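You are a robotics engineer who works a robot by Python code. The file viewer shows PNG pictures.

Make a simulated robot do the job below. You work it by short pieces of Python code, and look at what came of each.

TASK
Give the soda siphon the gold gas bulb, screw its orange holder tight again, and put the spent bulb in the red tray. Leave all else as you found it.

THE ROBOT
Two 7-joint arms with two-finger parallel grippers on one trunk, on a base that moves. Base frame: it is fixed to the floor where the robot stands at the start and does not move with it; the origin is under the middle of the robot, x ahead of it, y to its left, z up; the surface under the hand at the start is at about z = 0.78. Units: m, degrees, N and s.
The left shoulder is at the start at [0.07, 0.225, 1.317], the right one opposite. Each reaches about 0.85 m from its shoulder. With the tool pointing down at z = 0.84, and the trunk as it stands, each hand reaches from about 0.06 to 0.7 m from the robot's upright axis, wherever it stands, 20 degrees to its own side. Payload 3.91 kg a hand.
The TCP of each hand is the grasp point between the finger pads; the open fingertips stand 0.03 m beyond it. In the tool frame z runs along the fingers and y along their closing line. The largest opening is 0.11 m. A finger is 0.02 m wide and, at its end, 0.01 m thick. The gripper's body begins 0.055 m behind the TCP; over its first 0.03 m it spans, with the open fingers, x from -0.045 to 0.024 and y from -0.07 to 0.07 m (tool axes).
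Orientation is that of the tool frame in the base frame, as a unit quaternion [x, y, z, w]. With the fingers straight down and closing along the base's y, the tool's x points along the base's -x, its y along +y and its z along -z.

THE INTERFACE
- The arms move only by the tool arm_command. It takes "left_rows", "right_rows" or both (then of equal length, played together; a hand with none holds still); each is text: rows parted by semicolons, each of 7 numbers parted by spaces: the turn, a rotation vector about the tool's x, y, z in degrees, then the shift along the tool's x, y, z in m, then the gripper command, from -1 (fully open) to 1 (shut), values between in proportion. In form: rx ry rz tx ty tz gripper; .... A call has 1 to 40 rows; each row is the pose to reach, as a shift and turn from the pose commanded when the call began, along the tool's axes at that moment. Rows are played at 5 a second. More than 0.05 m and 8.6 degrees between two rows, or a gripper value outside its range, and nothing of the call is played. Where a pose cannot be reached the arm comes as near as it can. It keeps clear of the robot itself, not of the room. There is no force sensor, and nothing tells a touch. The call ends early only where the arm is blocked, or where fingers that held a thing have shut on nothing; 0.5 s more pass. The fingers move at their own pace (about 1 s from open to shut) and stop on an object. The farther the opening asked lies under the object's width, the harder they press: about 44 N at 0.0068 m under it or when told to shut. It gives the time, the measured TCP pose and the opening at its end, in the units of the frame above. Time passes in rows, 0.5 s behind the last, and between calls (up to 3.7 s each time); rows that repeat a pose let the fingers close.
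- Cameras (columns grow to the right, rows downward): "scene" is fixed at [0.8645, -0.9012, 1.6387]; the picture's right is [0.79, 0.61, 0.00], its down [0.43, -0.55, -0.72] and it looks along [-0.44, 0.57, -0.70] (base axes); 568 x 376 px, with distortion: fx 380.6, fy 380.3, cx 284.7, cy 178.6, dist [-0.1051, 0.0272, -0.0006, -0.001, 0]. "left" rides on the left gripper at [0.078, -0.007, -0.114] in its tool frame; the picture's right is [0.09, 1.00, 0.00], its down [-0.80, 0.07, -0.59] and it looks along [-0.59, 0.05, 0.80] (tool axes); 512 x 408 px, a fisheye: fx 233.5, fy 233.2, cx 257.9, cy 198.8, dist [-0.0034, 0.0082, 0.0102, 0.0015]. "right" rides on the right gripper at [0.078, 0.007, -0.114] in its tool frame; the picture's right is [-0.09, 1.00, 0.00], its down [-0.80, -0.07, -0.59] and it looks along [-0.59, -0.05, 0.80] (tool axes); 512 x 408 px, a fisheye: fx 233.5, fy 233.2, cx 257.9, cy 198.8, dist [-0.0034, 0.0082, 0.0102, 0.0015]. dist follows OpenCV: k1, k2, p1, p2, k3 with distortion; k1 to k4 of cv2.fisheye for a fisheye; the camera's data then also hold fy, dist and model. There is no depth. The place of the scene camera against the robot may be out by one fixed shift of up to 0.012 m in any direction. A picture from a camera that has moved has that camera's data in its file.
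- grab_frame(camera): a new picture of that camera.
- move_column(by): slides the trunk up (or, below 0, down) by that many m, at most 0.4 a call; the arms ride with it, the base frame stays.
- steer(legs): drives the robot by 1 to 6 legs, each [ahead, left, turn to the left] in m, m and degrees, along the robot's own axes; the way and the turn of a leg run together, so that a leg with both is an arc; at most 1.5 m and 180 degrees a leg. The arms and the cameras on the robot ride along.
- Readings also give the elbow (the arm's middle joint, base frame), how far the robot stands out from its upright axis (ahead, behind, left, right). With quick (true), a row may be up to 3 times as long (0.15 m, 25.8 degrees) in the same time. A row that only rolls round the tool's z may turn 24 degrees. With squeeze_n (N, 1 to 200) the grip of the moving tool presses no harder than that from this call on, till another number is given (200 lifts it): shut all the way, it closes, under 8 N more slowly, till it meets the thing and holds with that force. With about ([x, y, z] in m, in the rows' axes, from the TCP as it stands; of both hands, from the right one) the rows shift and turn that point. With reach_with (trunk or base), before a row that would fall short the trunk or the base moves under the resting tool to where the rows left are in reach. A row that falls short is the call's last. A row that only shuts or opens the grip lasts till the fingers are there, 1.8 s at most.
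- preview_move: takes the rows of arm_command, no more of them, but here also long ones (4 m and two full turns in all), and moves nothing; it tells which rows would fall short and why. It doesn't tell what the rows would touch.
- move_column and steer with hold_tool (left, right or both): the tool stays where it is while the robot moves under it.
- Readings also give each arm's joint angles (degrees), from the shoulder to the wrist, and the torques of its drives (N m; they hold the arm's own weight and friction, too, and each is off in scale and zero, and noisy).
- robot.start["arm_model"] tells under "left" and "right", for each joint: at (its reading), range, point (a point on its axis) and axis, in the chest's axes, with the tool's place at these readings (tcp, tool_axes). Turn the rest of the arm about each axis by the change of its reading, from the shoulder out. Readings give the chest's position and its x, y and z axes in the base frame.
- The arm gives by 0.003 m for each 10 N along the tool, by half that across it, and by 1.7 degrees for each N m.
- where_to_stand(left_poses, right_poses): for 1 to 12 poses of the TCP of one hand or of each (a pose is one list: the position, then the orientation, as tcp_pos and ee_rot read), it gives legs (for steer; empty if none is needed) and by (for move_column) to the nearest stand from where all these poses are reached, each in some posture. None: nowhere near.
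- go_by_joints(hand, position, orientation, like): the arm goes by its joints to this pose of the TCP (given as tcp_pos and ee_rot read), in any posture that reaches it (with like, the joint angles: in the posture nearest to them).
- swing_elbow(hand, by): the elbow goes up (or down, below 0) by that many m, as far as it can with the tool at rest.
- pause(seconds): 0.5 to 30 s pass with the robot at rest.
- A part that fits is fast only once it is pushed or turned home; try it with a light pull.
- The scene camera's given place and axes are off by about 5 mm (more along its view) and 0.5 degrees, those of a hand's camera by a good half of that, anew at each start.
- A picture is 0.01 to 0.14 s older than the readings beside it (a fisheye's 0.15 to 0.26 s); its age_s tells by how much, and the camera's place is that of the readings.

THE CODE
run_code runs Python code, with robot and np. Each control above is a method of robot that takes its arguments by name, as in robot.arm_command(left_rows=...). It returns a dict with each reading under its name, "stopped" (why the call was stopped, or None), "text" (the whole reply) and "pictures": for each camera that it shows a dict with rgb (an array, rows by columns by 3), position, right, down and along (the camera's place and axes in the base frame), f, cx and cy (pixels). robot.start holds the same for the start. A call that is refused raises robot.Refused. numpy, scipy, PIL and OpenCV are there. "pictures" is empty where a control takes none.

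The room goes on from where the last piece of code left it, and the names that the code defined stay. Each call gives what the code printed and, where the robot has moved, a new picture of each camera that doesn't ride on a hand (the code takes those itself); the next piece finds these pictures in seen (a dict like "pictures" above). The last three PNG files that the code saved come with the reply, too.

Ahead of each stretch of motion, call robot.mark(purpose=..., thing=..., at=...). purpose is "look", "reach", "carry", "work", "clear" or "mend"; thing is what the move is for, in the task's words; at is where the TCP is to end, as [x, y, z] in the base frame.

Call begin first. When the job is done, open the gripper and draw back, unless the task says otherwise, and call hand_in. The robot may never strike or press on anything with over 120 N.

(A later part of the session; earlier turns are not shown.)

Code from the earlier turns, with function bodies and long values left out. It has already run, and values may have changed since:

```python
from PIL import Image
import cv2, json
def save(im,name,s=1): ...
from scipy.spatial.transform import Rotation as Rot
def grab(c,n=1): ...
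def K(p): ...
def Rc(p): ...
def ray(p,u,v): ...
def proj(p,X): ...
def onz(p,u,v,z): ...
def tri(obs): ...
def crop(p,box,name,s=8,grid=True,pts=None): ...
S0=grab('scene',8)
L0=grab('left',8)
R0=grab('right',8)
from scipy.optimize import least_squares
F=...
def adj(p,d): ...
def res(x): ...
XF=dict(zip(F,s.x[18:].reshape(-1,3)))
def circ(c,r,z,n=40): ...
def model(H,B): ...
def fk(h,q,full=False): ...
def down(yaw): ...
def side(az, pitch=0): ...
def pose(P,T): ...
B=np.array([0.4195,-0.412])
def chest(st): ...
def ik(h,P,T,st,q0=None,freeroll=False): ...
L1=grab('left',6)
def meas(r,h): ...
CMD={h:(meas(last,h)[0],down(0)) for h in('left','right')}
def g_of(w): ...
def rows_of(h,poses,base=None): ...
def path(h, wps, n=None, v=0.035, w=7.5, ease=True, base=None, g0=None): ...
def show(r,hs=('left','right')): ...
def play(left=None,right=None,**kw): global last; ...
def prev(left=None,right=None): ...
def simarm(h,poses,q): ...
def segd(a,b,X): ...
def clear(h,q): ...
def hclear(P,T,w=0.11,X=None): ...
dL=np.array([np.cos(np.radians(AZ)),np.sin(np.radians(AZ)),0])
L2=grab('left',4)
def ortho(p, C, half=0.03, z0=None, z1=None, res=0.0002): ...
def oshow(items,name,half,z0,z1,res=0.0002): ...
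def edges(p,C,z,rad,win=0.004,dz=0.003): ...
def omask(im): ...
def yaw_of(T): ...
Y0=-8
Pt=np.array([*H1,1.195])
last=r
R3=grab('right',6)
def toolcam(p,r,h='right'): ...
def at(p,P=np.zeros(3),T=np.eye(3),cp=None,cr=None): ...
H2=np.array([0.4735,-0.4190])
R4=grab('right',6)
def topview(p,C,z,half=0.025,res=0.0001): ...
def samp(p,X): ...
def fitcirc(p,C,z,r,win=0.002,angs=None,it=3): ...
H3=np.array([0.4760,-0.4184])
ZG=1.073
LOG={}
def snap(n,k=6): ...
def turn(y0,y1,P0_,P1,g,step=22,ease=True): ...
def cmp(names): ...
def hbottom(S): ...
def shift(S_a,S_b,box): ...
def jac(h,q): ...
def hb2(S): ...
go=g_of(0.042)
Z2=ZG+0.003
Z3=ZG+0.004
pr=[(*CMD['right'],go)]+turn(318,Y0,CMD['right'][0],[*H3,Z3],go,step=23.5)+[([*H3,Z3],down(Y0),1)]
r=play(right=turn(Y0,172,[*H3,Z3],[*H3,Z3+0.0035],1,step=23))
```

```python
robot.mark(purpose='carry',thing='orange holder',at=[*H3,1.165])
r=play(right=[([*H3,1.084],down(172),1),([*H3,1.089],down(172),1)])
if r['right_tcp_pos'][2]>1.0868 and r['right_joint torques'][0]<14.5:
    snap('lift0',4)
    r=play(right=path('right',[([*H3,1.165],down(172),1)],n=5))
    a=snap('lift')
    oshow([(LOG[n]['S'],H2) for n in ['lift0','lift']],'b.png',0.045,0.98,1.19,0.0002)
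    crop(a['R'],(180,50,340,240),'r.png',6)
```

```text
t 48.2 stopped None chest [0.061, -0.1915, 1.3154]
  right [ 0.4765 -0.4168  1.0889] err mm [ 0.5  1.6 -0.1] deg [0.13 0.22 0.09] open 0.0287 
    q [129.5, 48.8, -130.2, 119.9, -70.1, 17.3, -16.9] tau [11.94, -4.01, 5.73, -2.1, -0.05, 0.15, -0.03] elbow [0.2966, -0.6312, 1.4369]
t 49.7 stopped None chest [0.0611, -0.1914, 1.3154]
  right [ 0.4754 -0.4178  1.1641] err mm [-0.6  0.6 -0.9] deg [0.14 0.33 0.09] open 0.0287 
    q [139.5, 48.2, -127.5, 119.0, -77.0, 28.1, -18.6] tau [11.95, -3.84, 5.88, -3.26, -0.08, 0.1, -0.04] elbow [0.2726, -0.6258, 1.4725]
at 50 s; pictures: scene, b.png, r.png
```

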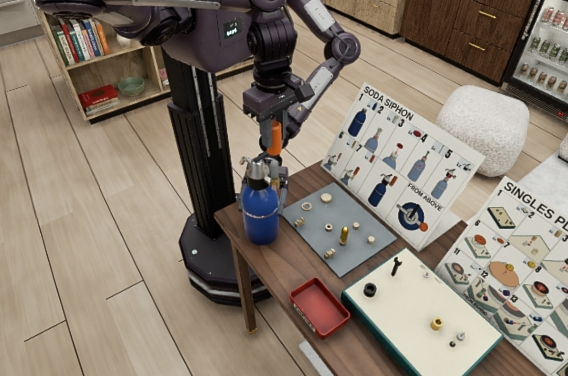

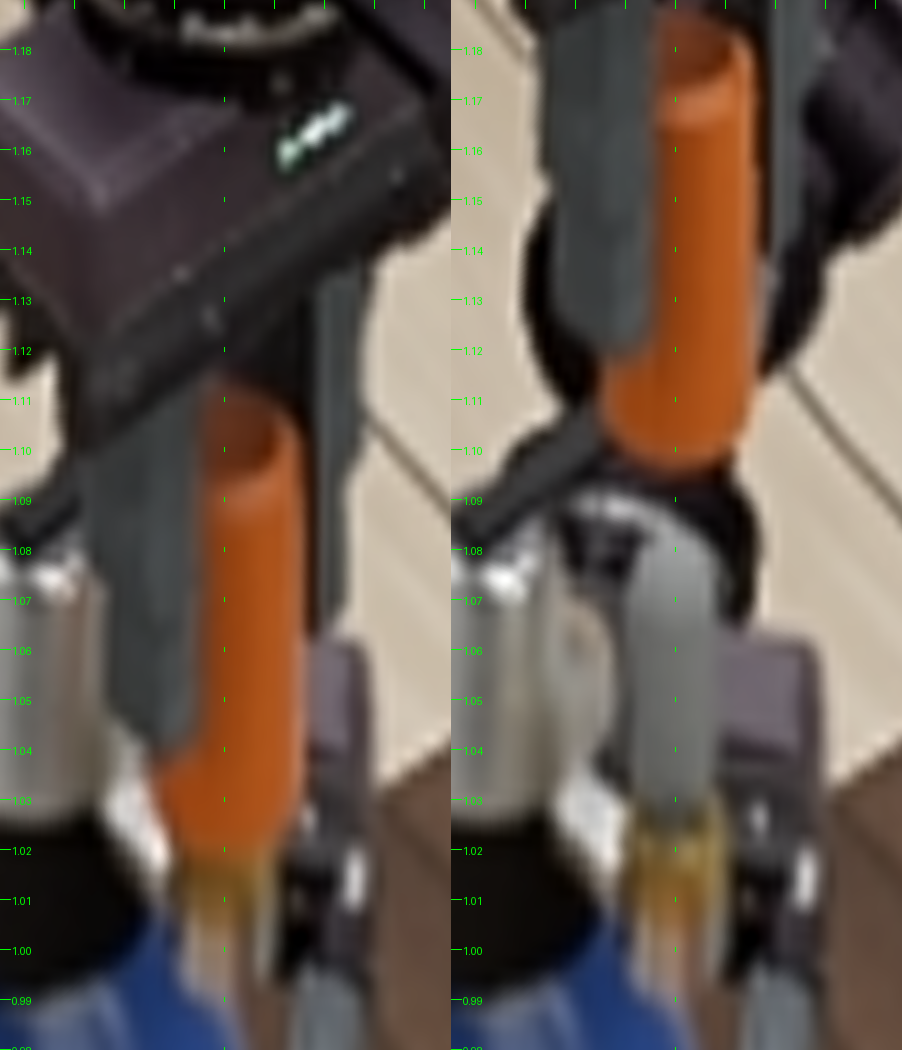

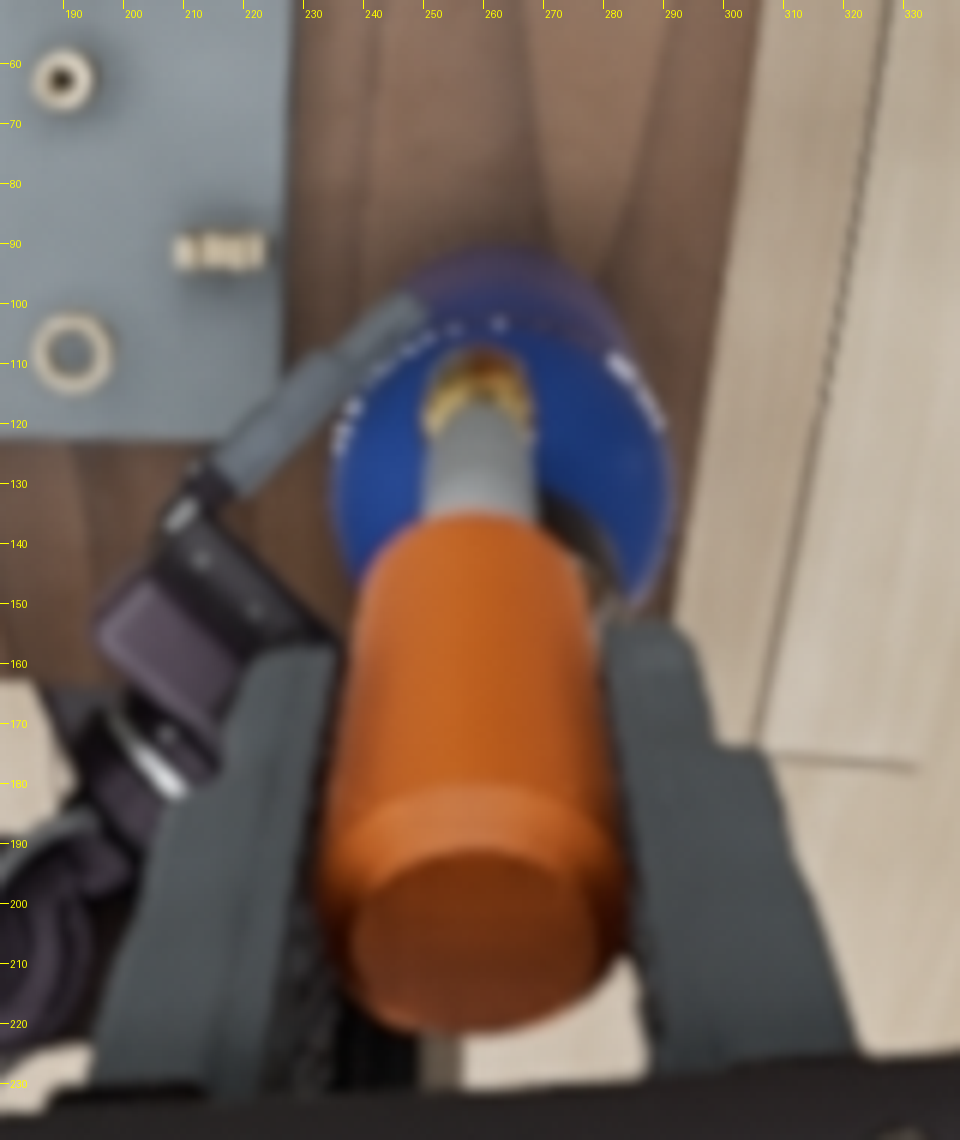

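```python
views={'R0':(R0,np.array([0.3526,-0.3716,1.2464]),down(0)),'R3':(R3,Pt,down(Y0)),'R4':(R4,np.array([*H2,1.075]),down(Y0))}
for n in ['grip','u180','u326','v180','grip3','grip4','w326','x180','lift0','lift']: views[n]=(LOG[n]['R'],LOG[n]['P'],LOG[n]['T'])
tcs=[toolcam(LOG[n]['R'],LOG[n]['r']) for n in LOG]
CP=np.mean([t[0] for t in tcs],0); CR=Rot.from_matrix([t[1] for t in tcs]).mean().as_matrix(); print(CP,np.std([t[0] for t in tcs],0))
rowsI=[]
for n,(p,P,T) in views.items():
    rowsI.append(np.vstack([topview(p,XF[k],XF[k][2],0.025,0.0005) for k in['ring','disc','nut','peg1','peg2','bulb']]))
Image.fromarray(np.hstack(rowsI)).save('a.png')
```

```text
[ 0.07743698  0.00652139 -0.11461661] [0.00115746 0.00151204 0.00065344]
at 50 s; pictures: a.png
```

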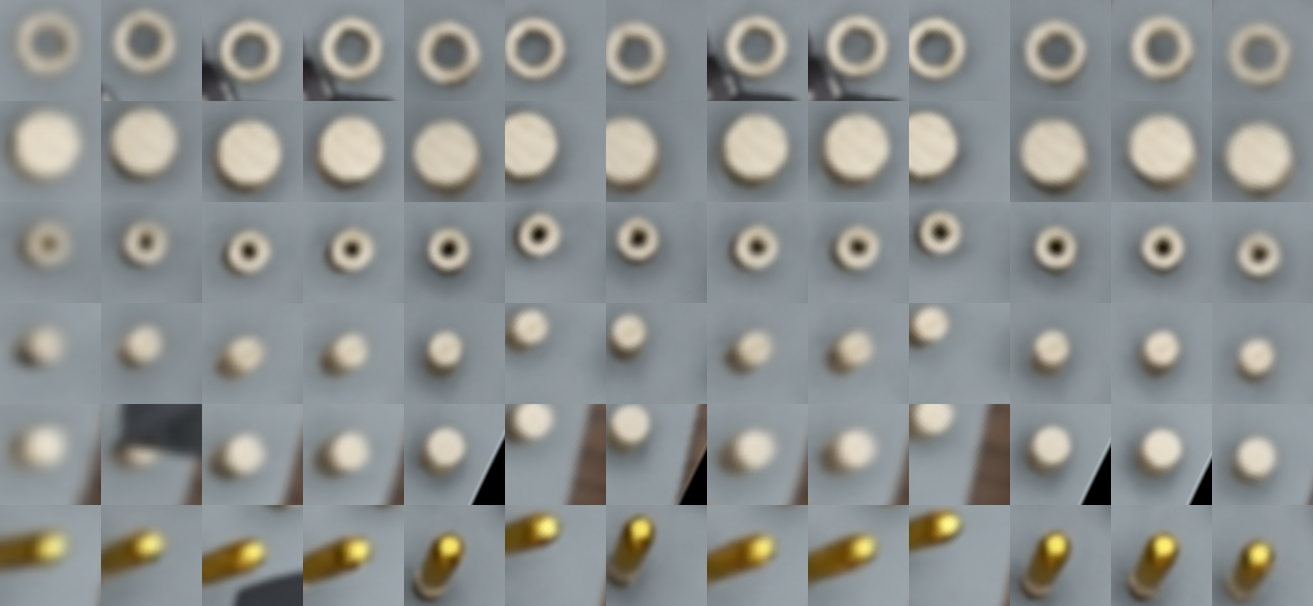

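```python
def blob(p,X,r):
    C=np.array(X[:2])
    for it in range(3):
        im=topview(p,C,X[2],r+0.006,0.00025).astype(float); n=im.shape[0]; us=(np.arange(n)-(n-1)/2)*0.00025; U,V=np.meshgrid(us,-us)
        f=im[...,0]; rr=np.hypot(U,V); bg=np.median(f[rr>r+0.004]); th=bg+0.4*(f.max()-bg)
        w=np.clip((f-th)/(0.25*(f.max()-bg)),0,1)*(rr<r+0.005); C=C+np.array([(w*U).sum(),(w*V).sum()])/w.sum()
    return proj(p,[*C,X[2]])[0]
RAD={'ring':0.0155,'disc':0.016,'nut':0.0105,'peg1':0.009,'peg2':0.0105}
use=['R0','R3','grip','u180','grip3','grip4','x180','lift0']
obs={n:{k:blob(views[n][0],XF[k],RAD[k]) for k in RAD if not(n=='R3' and k=='peg2')} for n in use}
ks=list(RAD)
oth={'S':(S0,{k:np.array(F[k][0]) for k in ks}),'L0':(L0,{k:blob(L0,XF[k],RAD[k]) for k in ks}),'L1':(L1,{k:blob(L1,XF[k],RAD[k]) for k in ks})}
def BA(use,obs):
  def unpack(x):
    return x[:6],x[6:21].reshape(5,3),x[21:21+6*len(use)].reshape(-1,6),x[21+6*len(use):].reshape(-1,6)
  def camof(n,m,d):
    p,P,T=views[n]; return at(p,P+d[3:],Rot.from_rotvec(d[:3]).as_matrix()@T,CP+m[3:],CR@Rot.from_rotvec(m[:3]).as_matrix().T)
  def res(x):
    m,X,D,E=unpack(x); r=list(m[:3]/np.radians(0.3))+list(m[3:]/0.003)
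    for n,d in zip(use,D):
        c=camof(n,m,d)
        for k,uv in obs[n].items(): r+=list((proj(c,X[ks.index(k)])[0]-uv)/0.2)
        r+=list(d[:3]/np.radians([0.15,0.15,0.3]))+list(d[3:]/(0.0008 if n!='R0' else 0.0015))
    for (n,(p,o)),d in zip(oth.items(),E):
        c=adj(p,d)
        for k,uv in o.items(): r+=list((proj(c,X[ks.index(k)])[0]-uv)/0.25)
        r+=list(d[:3]/np.radians(0.4))+list(d[3:]/(0.007 if n=='S' else 0.003))
    return np.array(r)
  s=least_squares(res,np.r_[np.zeros(6),np.array([XF[k] for k in ks]).ravel(),np.zeros(6*len(use)+18)],x_scale=0.001)
  m,X,D,E=unpack(s.x); sd=np.sqrt(np.diag(np.linalg.inv(s.jac.T@s.jac)))
  print(s.cost,np.degrees(m[:3]).round(2),m[3:].round(4),np.degrees(sd[:3]).round(2),sd[3:9].round(4))
  for k,x in zip(ks,X): print(k,x.round(4),((x-XF[k])*1000).round(1))
  return m,dict(zip(ks,X)),{n:camof(n,m,d) for n,d in zip(use,D)}
m,XB,CB=BA(use,obs)
CP2=CP+m[3:]; CR2=CR@Rot.from_rotvec(m[:3]).as_matrix().T
# holder in the tool frame: rays through its top centre and lowest near edge
for n,top,bot in[('grip',(258.4,203.3),(257,133.3)),('lift',(258.3,206.3),(257.5,134.6))]:
  for cp,cr in((CP,CR),(CP2,CR2)):
    c=at(LOG[n]['R'],cp=cp,cr=cr)
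    o,d=ray(c,*top); t=o+d*(0-o[0])/d[0]; o,d=ray(c,*bot); b=o+d*(0.015-o[0])/d[0]; print(n,t.round(4),b.round(4))
print('bottle base',[onz(L2,262,14.5,z).round(4) for z in(0.78,0.785,0.79)],B-0.048*dL[:2])
```

```text
20.602633488047836 [ 0.28 -0.3   0.1 ] [ 0.0023  0.0016 -0.0012] [0.13 0.14 0.21] [0.0012 0.0011 0.0021 0.0007 0.001  0.0038]
ring [ 0.468  -0.2675  0.7958] [1.3 2.4 0.5]
disc [ 0.4976 -0.2085  0.8016] [ 1.9  2.5 -0.2]
nut [ 0.5643 -0.2982  0.8033] [2.4 1.9 1.7]
peg1 [ 0.622  -0.2469  0.8042] [2.1 2.9 0.4]
peg2 [ 0.6796 -0.2647  0.8043] [2.1 3.  1. ]
grip [ 0.     -0.     -0.0136] [0.015  0.0003 0.0544]
grip [ 0.      0.0008 -0.0129] [0.015  0.0009 0.0567]
lift [ 0.     -0.0001 -0.0162] [0.015  0.0007 0.0515]
lift [ 0.      0.0008 -0.0156] [0.015  0.0013 0.0538]
bottle base [array([ 0.3955, -0.3775,  0.78  ]), array([ 0.3912, -0.3694,  0.785 ]), array([ 0.3868, -0.3614,  0.79  ])] [ 0.39696536 -0.36961852]
at 50 s; pictures: none, as the robot has not moved
```

```python
PK=np.array([0.588,-0.432])
siph=np.vstack([circ(B,0.049,z,16) for z in np.arange(0.79,0.95,0.02)]+[circ(B,0.027,z,12) for z in np.arange(0.97,1.05,0.02)]+[circ(H3,0.011,z,8) for z in np.arange(1.0,1.085,0.01)]+[np.linspace([*B,1.055],[0.4257,-0.3629,1.055],6),np.linspace([*B,1.03],[0.3747,-0.4068,1.03],5),[[0.359,-0.406,1.0]]])
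pr=path('right',[([0.55,-0.427,1.155],down(172),1),([0.60,-0.433,1.07],down(172),1),([0.597,-0.433,0.94],down(172),1),([*PK,0.875],down(172),1)])
print(len(pr),[hclear(P,T,0.03) for P,T,g in pr]); prev(right=pr+[([*PK,0.837],down(172),1)])
o=simarm('right',pr+[([*PK,0.837],down(172),1)],last['right_joint angles'])
for q,pts in o[-6:]: print(q.round(),clear('right',q))
im=topview(CB['grip4'],[0.6,-0.43],0.785,0.15,0.0004).copy()
cv2.circle(im,(int((PK[0]-0.45)/0.0004),int((-0.28-PK[1])/0.0004)),int(0.015/0.0004),(0,255,0),1); Image.fromarray(im).save('a.png')
```

```text
12 [0.054, 0.065, 0.079, 0.09, 0.104, 0.087, 0.073, 0.068, 0.067, 0.065, 0.06, 0.057]
every row is in reach
[ 110.   32. -135.   85.  -57.   20.  -30.] ([np.float64(0.264), np.float64(0.068)], [0.599, -0.433, 0.993], [0.38, -0.56, 1.39], [0.58, -0.42, 1.25])
[ 105.   31. -136.   83.  -54.   18.  -29.] ([np.float64(0.247), np.float64(0.067)], [0.598, -0.433, 0.958], [0.38, -0.56, 1.37], [0.58, -0.42, 1.22])
[ 101.   30. -136.   81.  -51.   16.  -29.] ([np.float64(0.231), np.float64(0.065)], [0.596, -0.433, 0.925], [0.39, -0.55, 1.35], [0.58, -0.42, 1.19])
[  97.   28. -137.   78.  -48.   14.  -29.] ([np.float64(0.218), np.float64(0.053)], [0.591, -0.432, 0.892], [0.4, -0.55, 1.33], [0.58, -0.42, 1.15])
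[  94.   28. -137.   77.  -46.   13.  -29.] ([np.float64(0.212), np.float64(0.047)], [0.588, -0.432, 0.875], [0.4, -0.55, 1.32], [0.57, -0.42, 1.14])
[  89.   25. -138.   71.  -43.   13.  -30.] ([np.float64(0.204), np.float64(0.027)], [0.588, -0.432, 0.837], [0.4, -0.53, 1.3], [0.57, -0.42, 1.1])
at 50 s; pictures: scene, a.png
```

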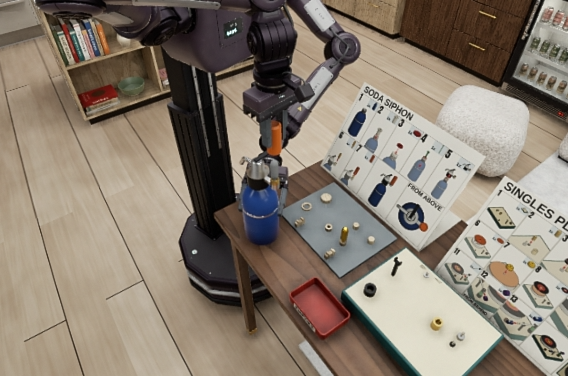

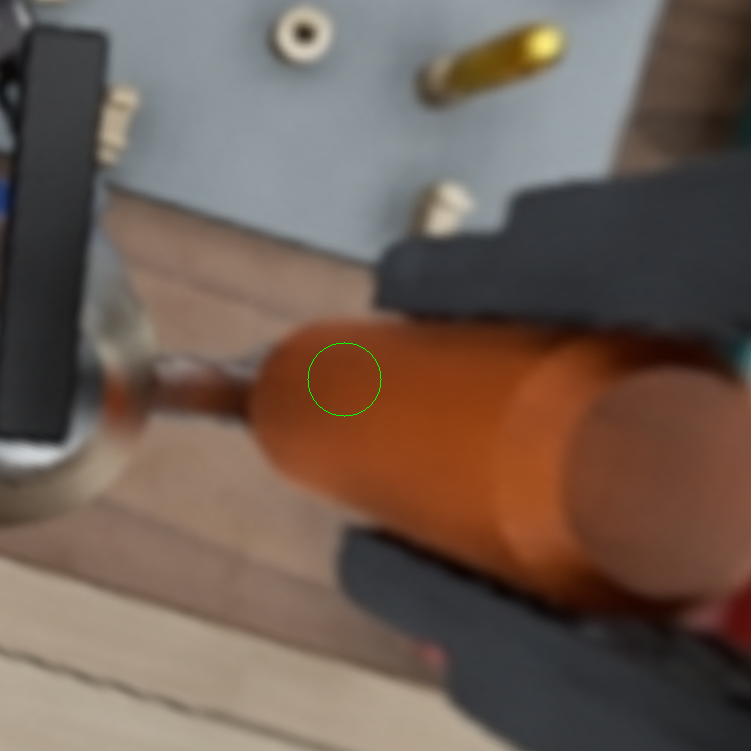

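```python
PK=np.array([0.595,-0.425])
pr=path('right',[([0.55,-0.424,1.155],down(172),1),([0.60,-0.427,1.07],down(172),1),([*PK,0.885],down(172),1)])
robot.mark(purpose='carry',thing='orange holder',at=[*PK,0.837])
r=play(right=pr); print(clear('right',r['right_joint angles']))
o=simarm('right',[([*PK,0.837],down(172),1)],r['right_joint angles']); print(clear('right',o[0][0]))
a=snap('prepark'); L4=grab('left',4)
save(a['R']['rgb'],'r.png',2); crop(a['S'],(200,80,400,320),'c.png',5)
oshow([(L4,PK),(a['S'],PK)],'b.png',0.05,0.76,0.93,0.0002)
```

```text
t 53.3 stopped None chest [0.0617, -0.1921, 1.3177]
  right [ 0.5937 -0.4242  0.8858] err mm [-1.3  0.8  0.8] deg [ 0.11 -0.01  0.2 ] open 0.0287 
    q [91.3, 31.8, -126.4, 76.9, -55.0, 8.6, -34.4] tau [17.05, -0.31, 5.25, -1.3, -0.04, 0.12, -0.07] elbow [0.3895, -0.5572, 1.3114]
([np.float64(0.213), np.float64(0.052)], [0.591, -0.428, 0.891], [0.39, -0.56, 1.31], [0.58, -0.42, 1.15])
([np.float64(0.196), np.float64(0.031)], [0.595, -0.425, 0.837], [0.4, -0.54, 1.28], [0.59, -0.42, 1.1])
at 53 s; pictures: scene, r.png, c.png, b.png
```

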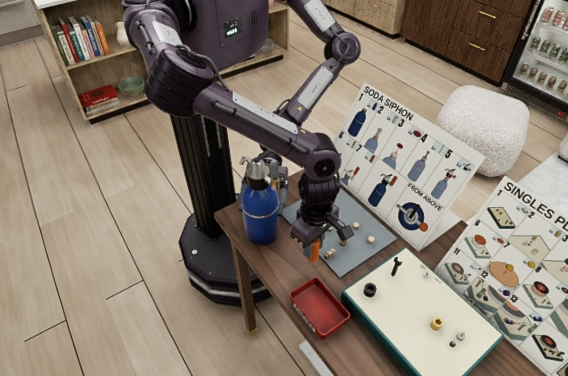

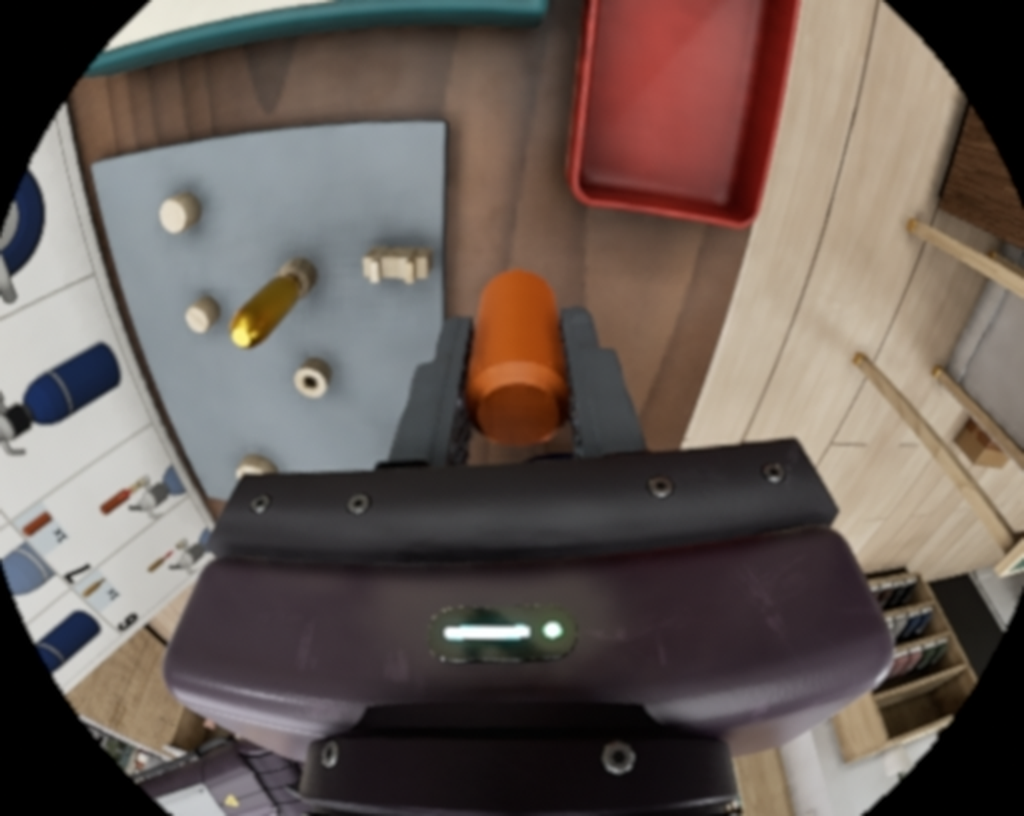

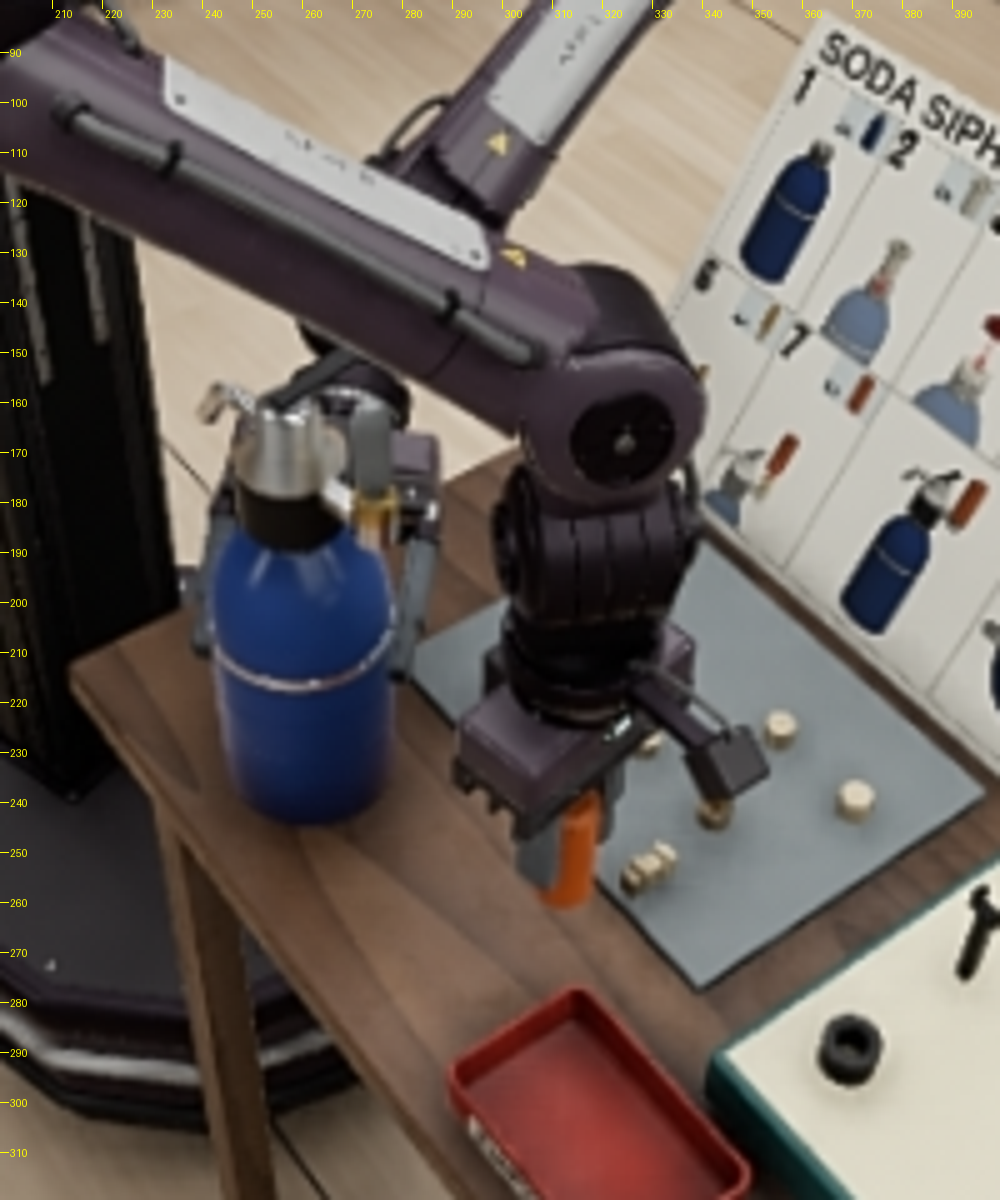

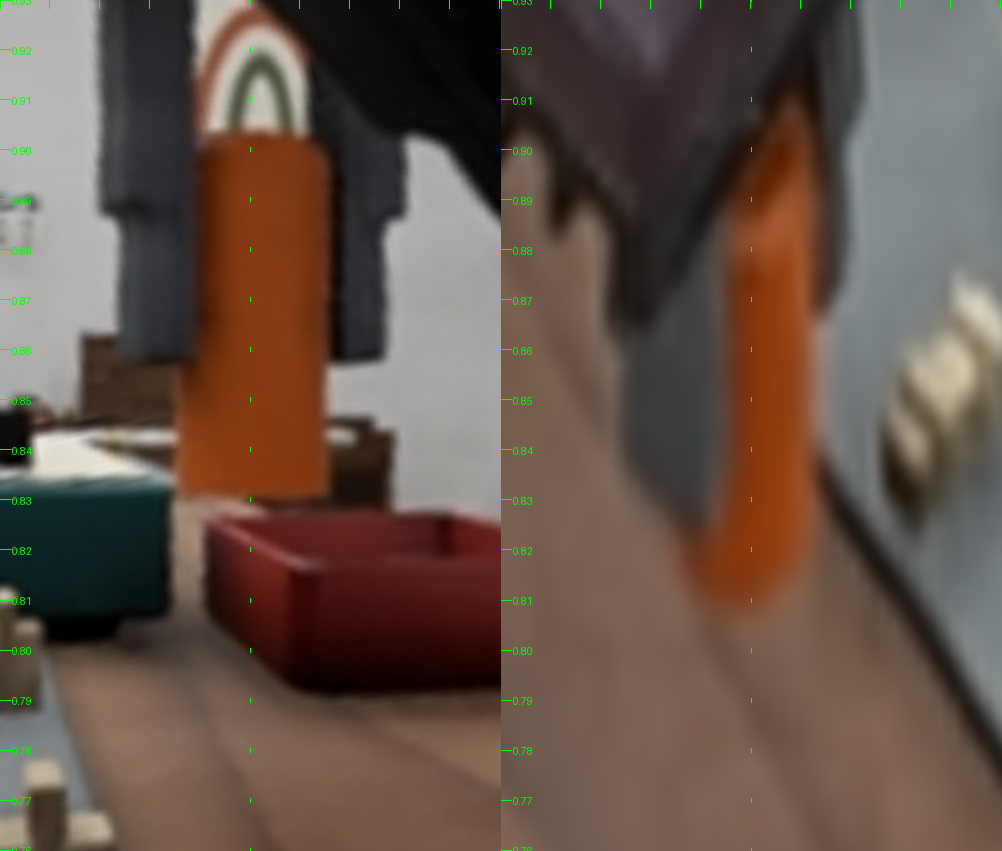

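```python
robot.mark(purpose='carry',thing='orange holder',at=[*PK,0.836])
r=play(right=[([*PK,z],down(172),1) for z in(0.868,0.85,0.841,0.836)])
a=snap('park'); L5=grab('left',4)
oshow([(L4,PK),(L5,PK)],'b.png',0.05,0.76,0.91,0.0002)
```

```text
t 54.6 stopped None chest [0.0621, -0.1914, 1.3157]
  right [ 0.5954 -0.4257  0.8356] err mm [ 0.4 -0.7 -0.4] deg [ 0.11 -0.01  0.09] open 0.0287 
    q [83.7, 29.0, -125.2, 69.1, -51.8, 7.3, -37.4] tau [16.76, -0.11, 4.64, -1.04, 0.1, 0.15, -0.1] elbow [0.3933, -0.5459, 1.2762]
at 55 s; pictures: scene, b.png
```

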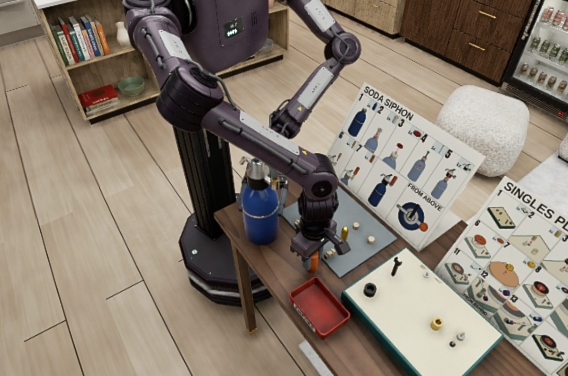

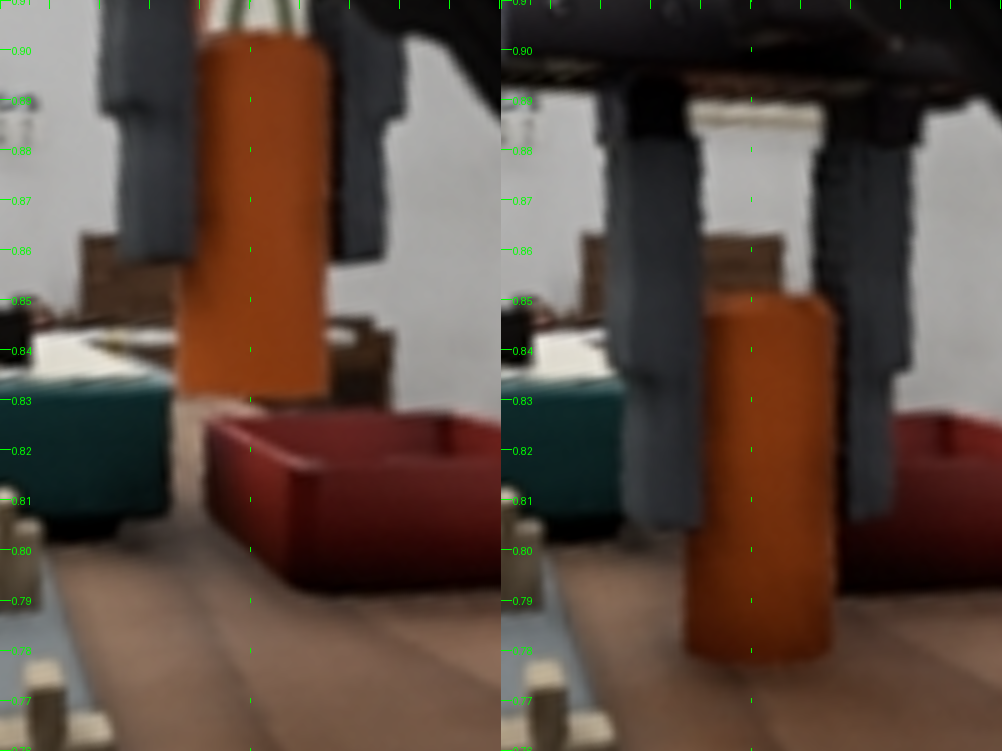

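```python
robot.mark(purpose='carry',thing='orange holder',at=[*PK,0.8335])
r=play(right=[([*PK,0.8335],down(172),1)])
a=snap('park'); L6=grab('left',4)
oshow([(L5,PK),(L6,PK)],'b.png',0.04,0.765,0.865,0.00013)
```

```text
t 55.0 stopped None chest [0.0618, -0.1914, 1.3158]
  right [ 0.5953 -0.4256  0.8351] err mm [ 0.3 -0.6  1.6] deg [ 0.11 -0.01  0.09] open 0.0287 
    q [83.5, 28.7, -125.2, 68.8, -51.8, 7.4, -37.4] tau [15.48, -0.34, 4.23, -1.1, 0.29, -0.06, -0.02] elbow [0.3935, -0.545, 1.2722]
at 55 s; pictures: scene, b.png
```

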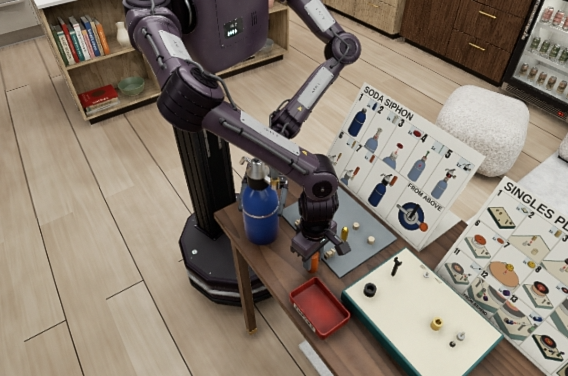

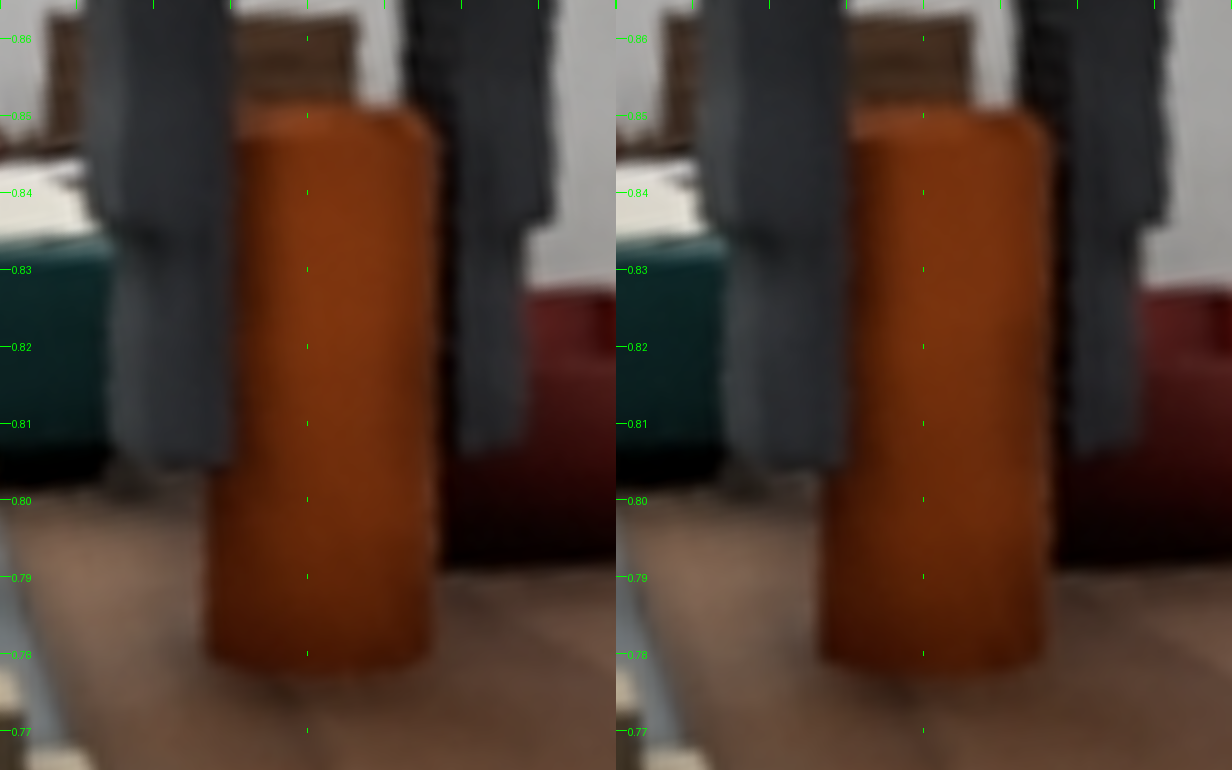

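```python
g48=g_of(0.048); g38=g_of(0.038); YS=195; ZS=1.082
robot.mark(purpose='clear',thing='orange holder',at=[*PK,0.91])
pr=[([*PK,0.8335],down(172),g48)]+[([*PK,z],down(172),g48) for z in(0.85,0.88,0.91)]
r=play(right=pr); L7=grab('left',4); snap('left_holder',4)
robot.mark(purpose='reach',thing='spent bulb',at=[*H3,ZS])
pr=path('right',[([0.59,-0.425,1.06],down(180),g48),([0.545,-0.422,1.135],down(190),g38),([0.495,-0.4192,1.148],down(YS),g38),([*H3,1.135],down(YS),g38)],ease=False)
pr+=[([*H3,z],down(YS),g38) for z in(1.12,1.10,1.088,ZS)]
print([hclear(P,T,0.038) for P,T,g in pr])
r=play(right=pr); a=snap('spent')
oshow([(L6,PK),(L7,PK)],'b.png',0.04,0.765,0.865,0.0002)
c=at(a['R'],a['P'],a['T'],CP2,CR2)
crop(c,(190,90,330,250),'r.png',6,pts=proj(c,np.vstack([circ(H3,0.009,1.074),circ(H3,0.0105,1.026)])))
oshow([(LOG['lift']['S'],H2),(a['S'],H2)],'c.png',0.045,0.98,1.14,0.0002)
```

```text
t 56.7 stopped None chest [0.062, -0.1914, 1.3156]
  right [ 0.5946 -0.4259  0.9123] err mm [-0.4 -0.9  2.3] deg [ 0.11 -0.01  0.09] open 0.0475 
    q [92.7, 34.2, -122.3, 78.9, -59.8, 7.7, -35.7] tau [17.19, -0.55, 5.88, -0.67, -0.07, 0.08, -0.02] elbow [0.3849, -0.5713, 1.3165]
[0.063, 0.062, 0.063, 0.074, 0.089, 0.071, 0.055, 0.04, 0.026, 0.014, 0.009, 0.009, 0.009]
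t 59.6 stopped None chest [0.0606, -0.192, 1.318]
  right [ 0.4758 -0.4202  1.0821] err mm [-0.2 -1.8  0.1] deg [-0.13  0.1   0.06] open 0.0377 
    q [125.7, 50.4, -126.9, 119.7, -72.2, 14.9, -40.6] tau [12.57, -2.84, 5.92, -1.46, 0.06, -0.01, -0.03] elbow [0.2986, -0.6384, 1.4248]
at 60 s; pictures: scene, b.png, r.png, c.png
```

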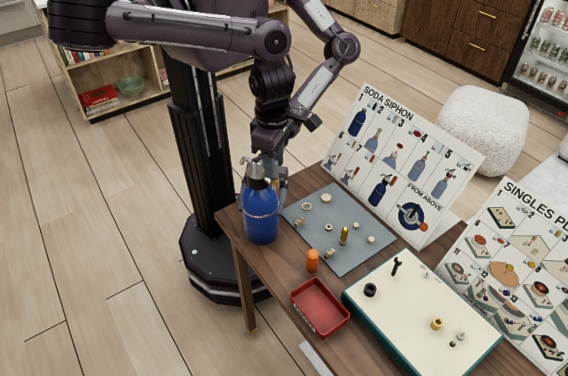

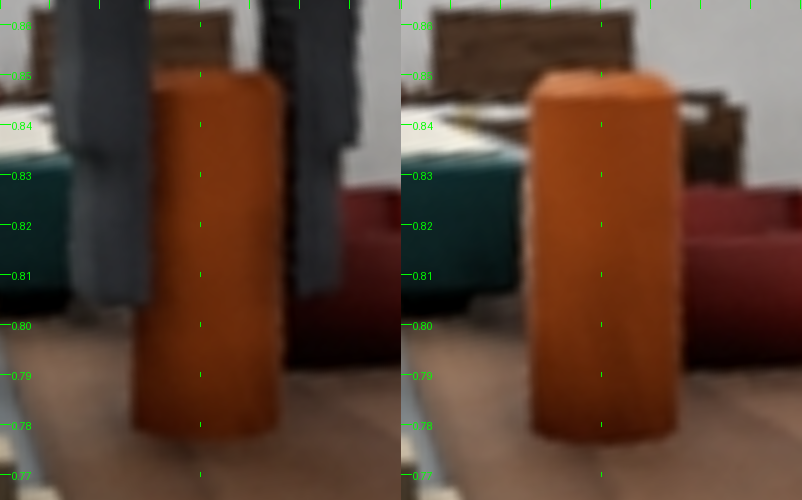

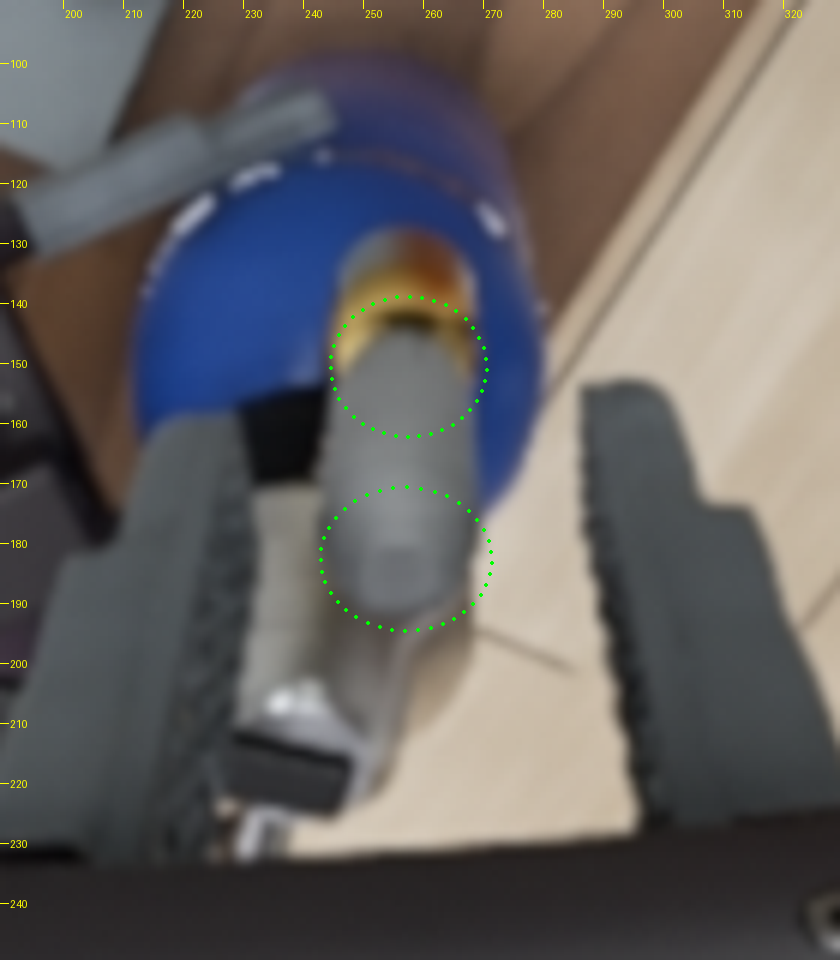

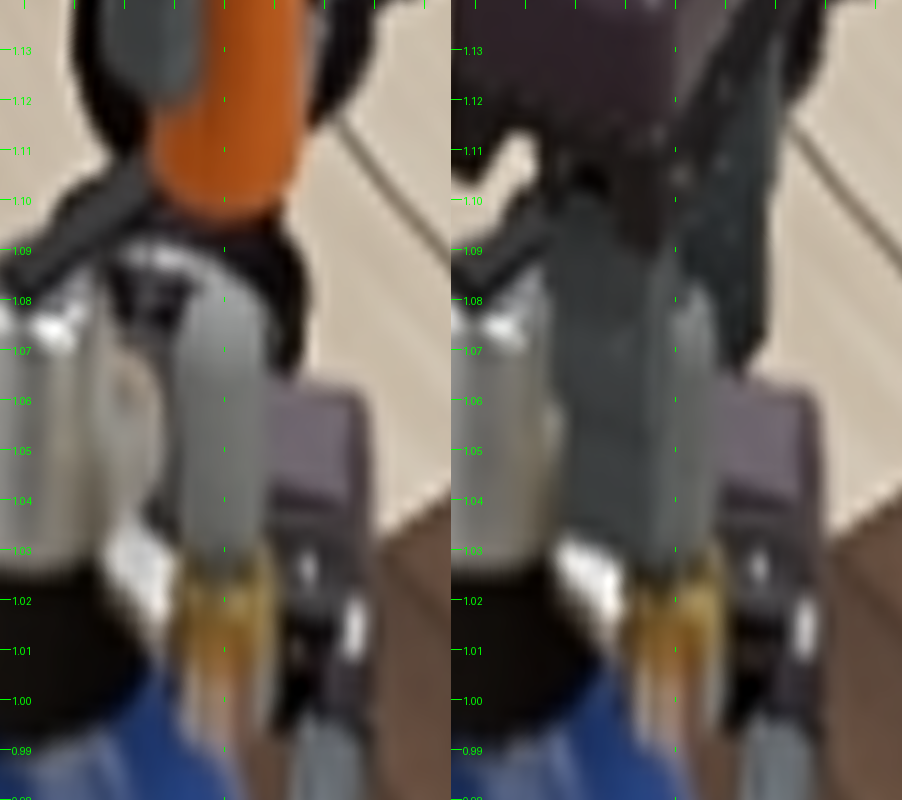

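```python
HS=H3-0.0007*down(YS)[:2,1]; print(HS)
robot.mark(purpose='reach',thing='spent bulb',at=[*HS,ZS])
r=play(right=[([*HS,ZS],down(YS),g_of(0.03)),([*HS,ZS],down(YS),1)]); snap('spent_grip')
robot.mark(purpose='carry',thing='spent bulb',at=[*HS,ZS+0.03])
r=play(right=[([*HS,ZS+d],down(YS),1) for d in(0.003,0.008,0.018,0.03)]); snap('spent_up')
cmp(['spent','spent_grip','spent_up'])
c=at(LOG['prepark']['R'],LOG['prepark']['P'],LOG['prepark']['T'],CP2,CR2)
Image.fromarray(np.hstack([topview(p,[0.67,-0.51],0.81,0.1,0.0004) for p in(c,CB['R3'],LOG['spent_up']['S'])])).save('a.png')
```

```text
[ 0.47581883 -0.41772385]
t 60.8 stopped None chest [0.0605, -0.1919, 1.318]
  right [ 0.4771 -0.4181  1.0824] err mm [ 1.3 -0.4  0.4] deg [0.08 0.24 0.06] open 0.0159 
    q [125.6, 50.3, -126.8, 119.5, -72.2, 15.1, -40.5] tau [12.01, -3.75, 5.91, -1.77, 0.0, 0.06, -0.06] elbow [0.2979, -0.6314, 1.428]
t 62.8 stopped None chest [0.0604, -0.1919, 1.318]
  right [ 0.476  -0.4162  1.1116] err mm [ 0.2  1.5 -0.4] deg [0.08 0.24 0.06] open 0.0158 
    q [128.7, 50.6, -124.5, 119.7, -75.6, 18.9, -40.7] tau [12.5, -4.1, 6.18, -1.93, -0.09, 0.15, -0.02] elbow [0.2919, -0.6364, 1.4369]
at 63 s; pictures: scene, b.png, r.png, a.png
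```

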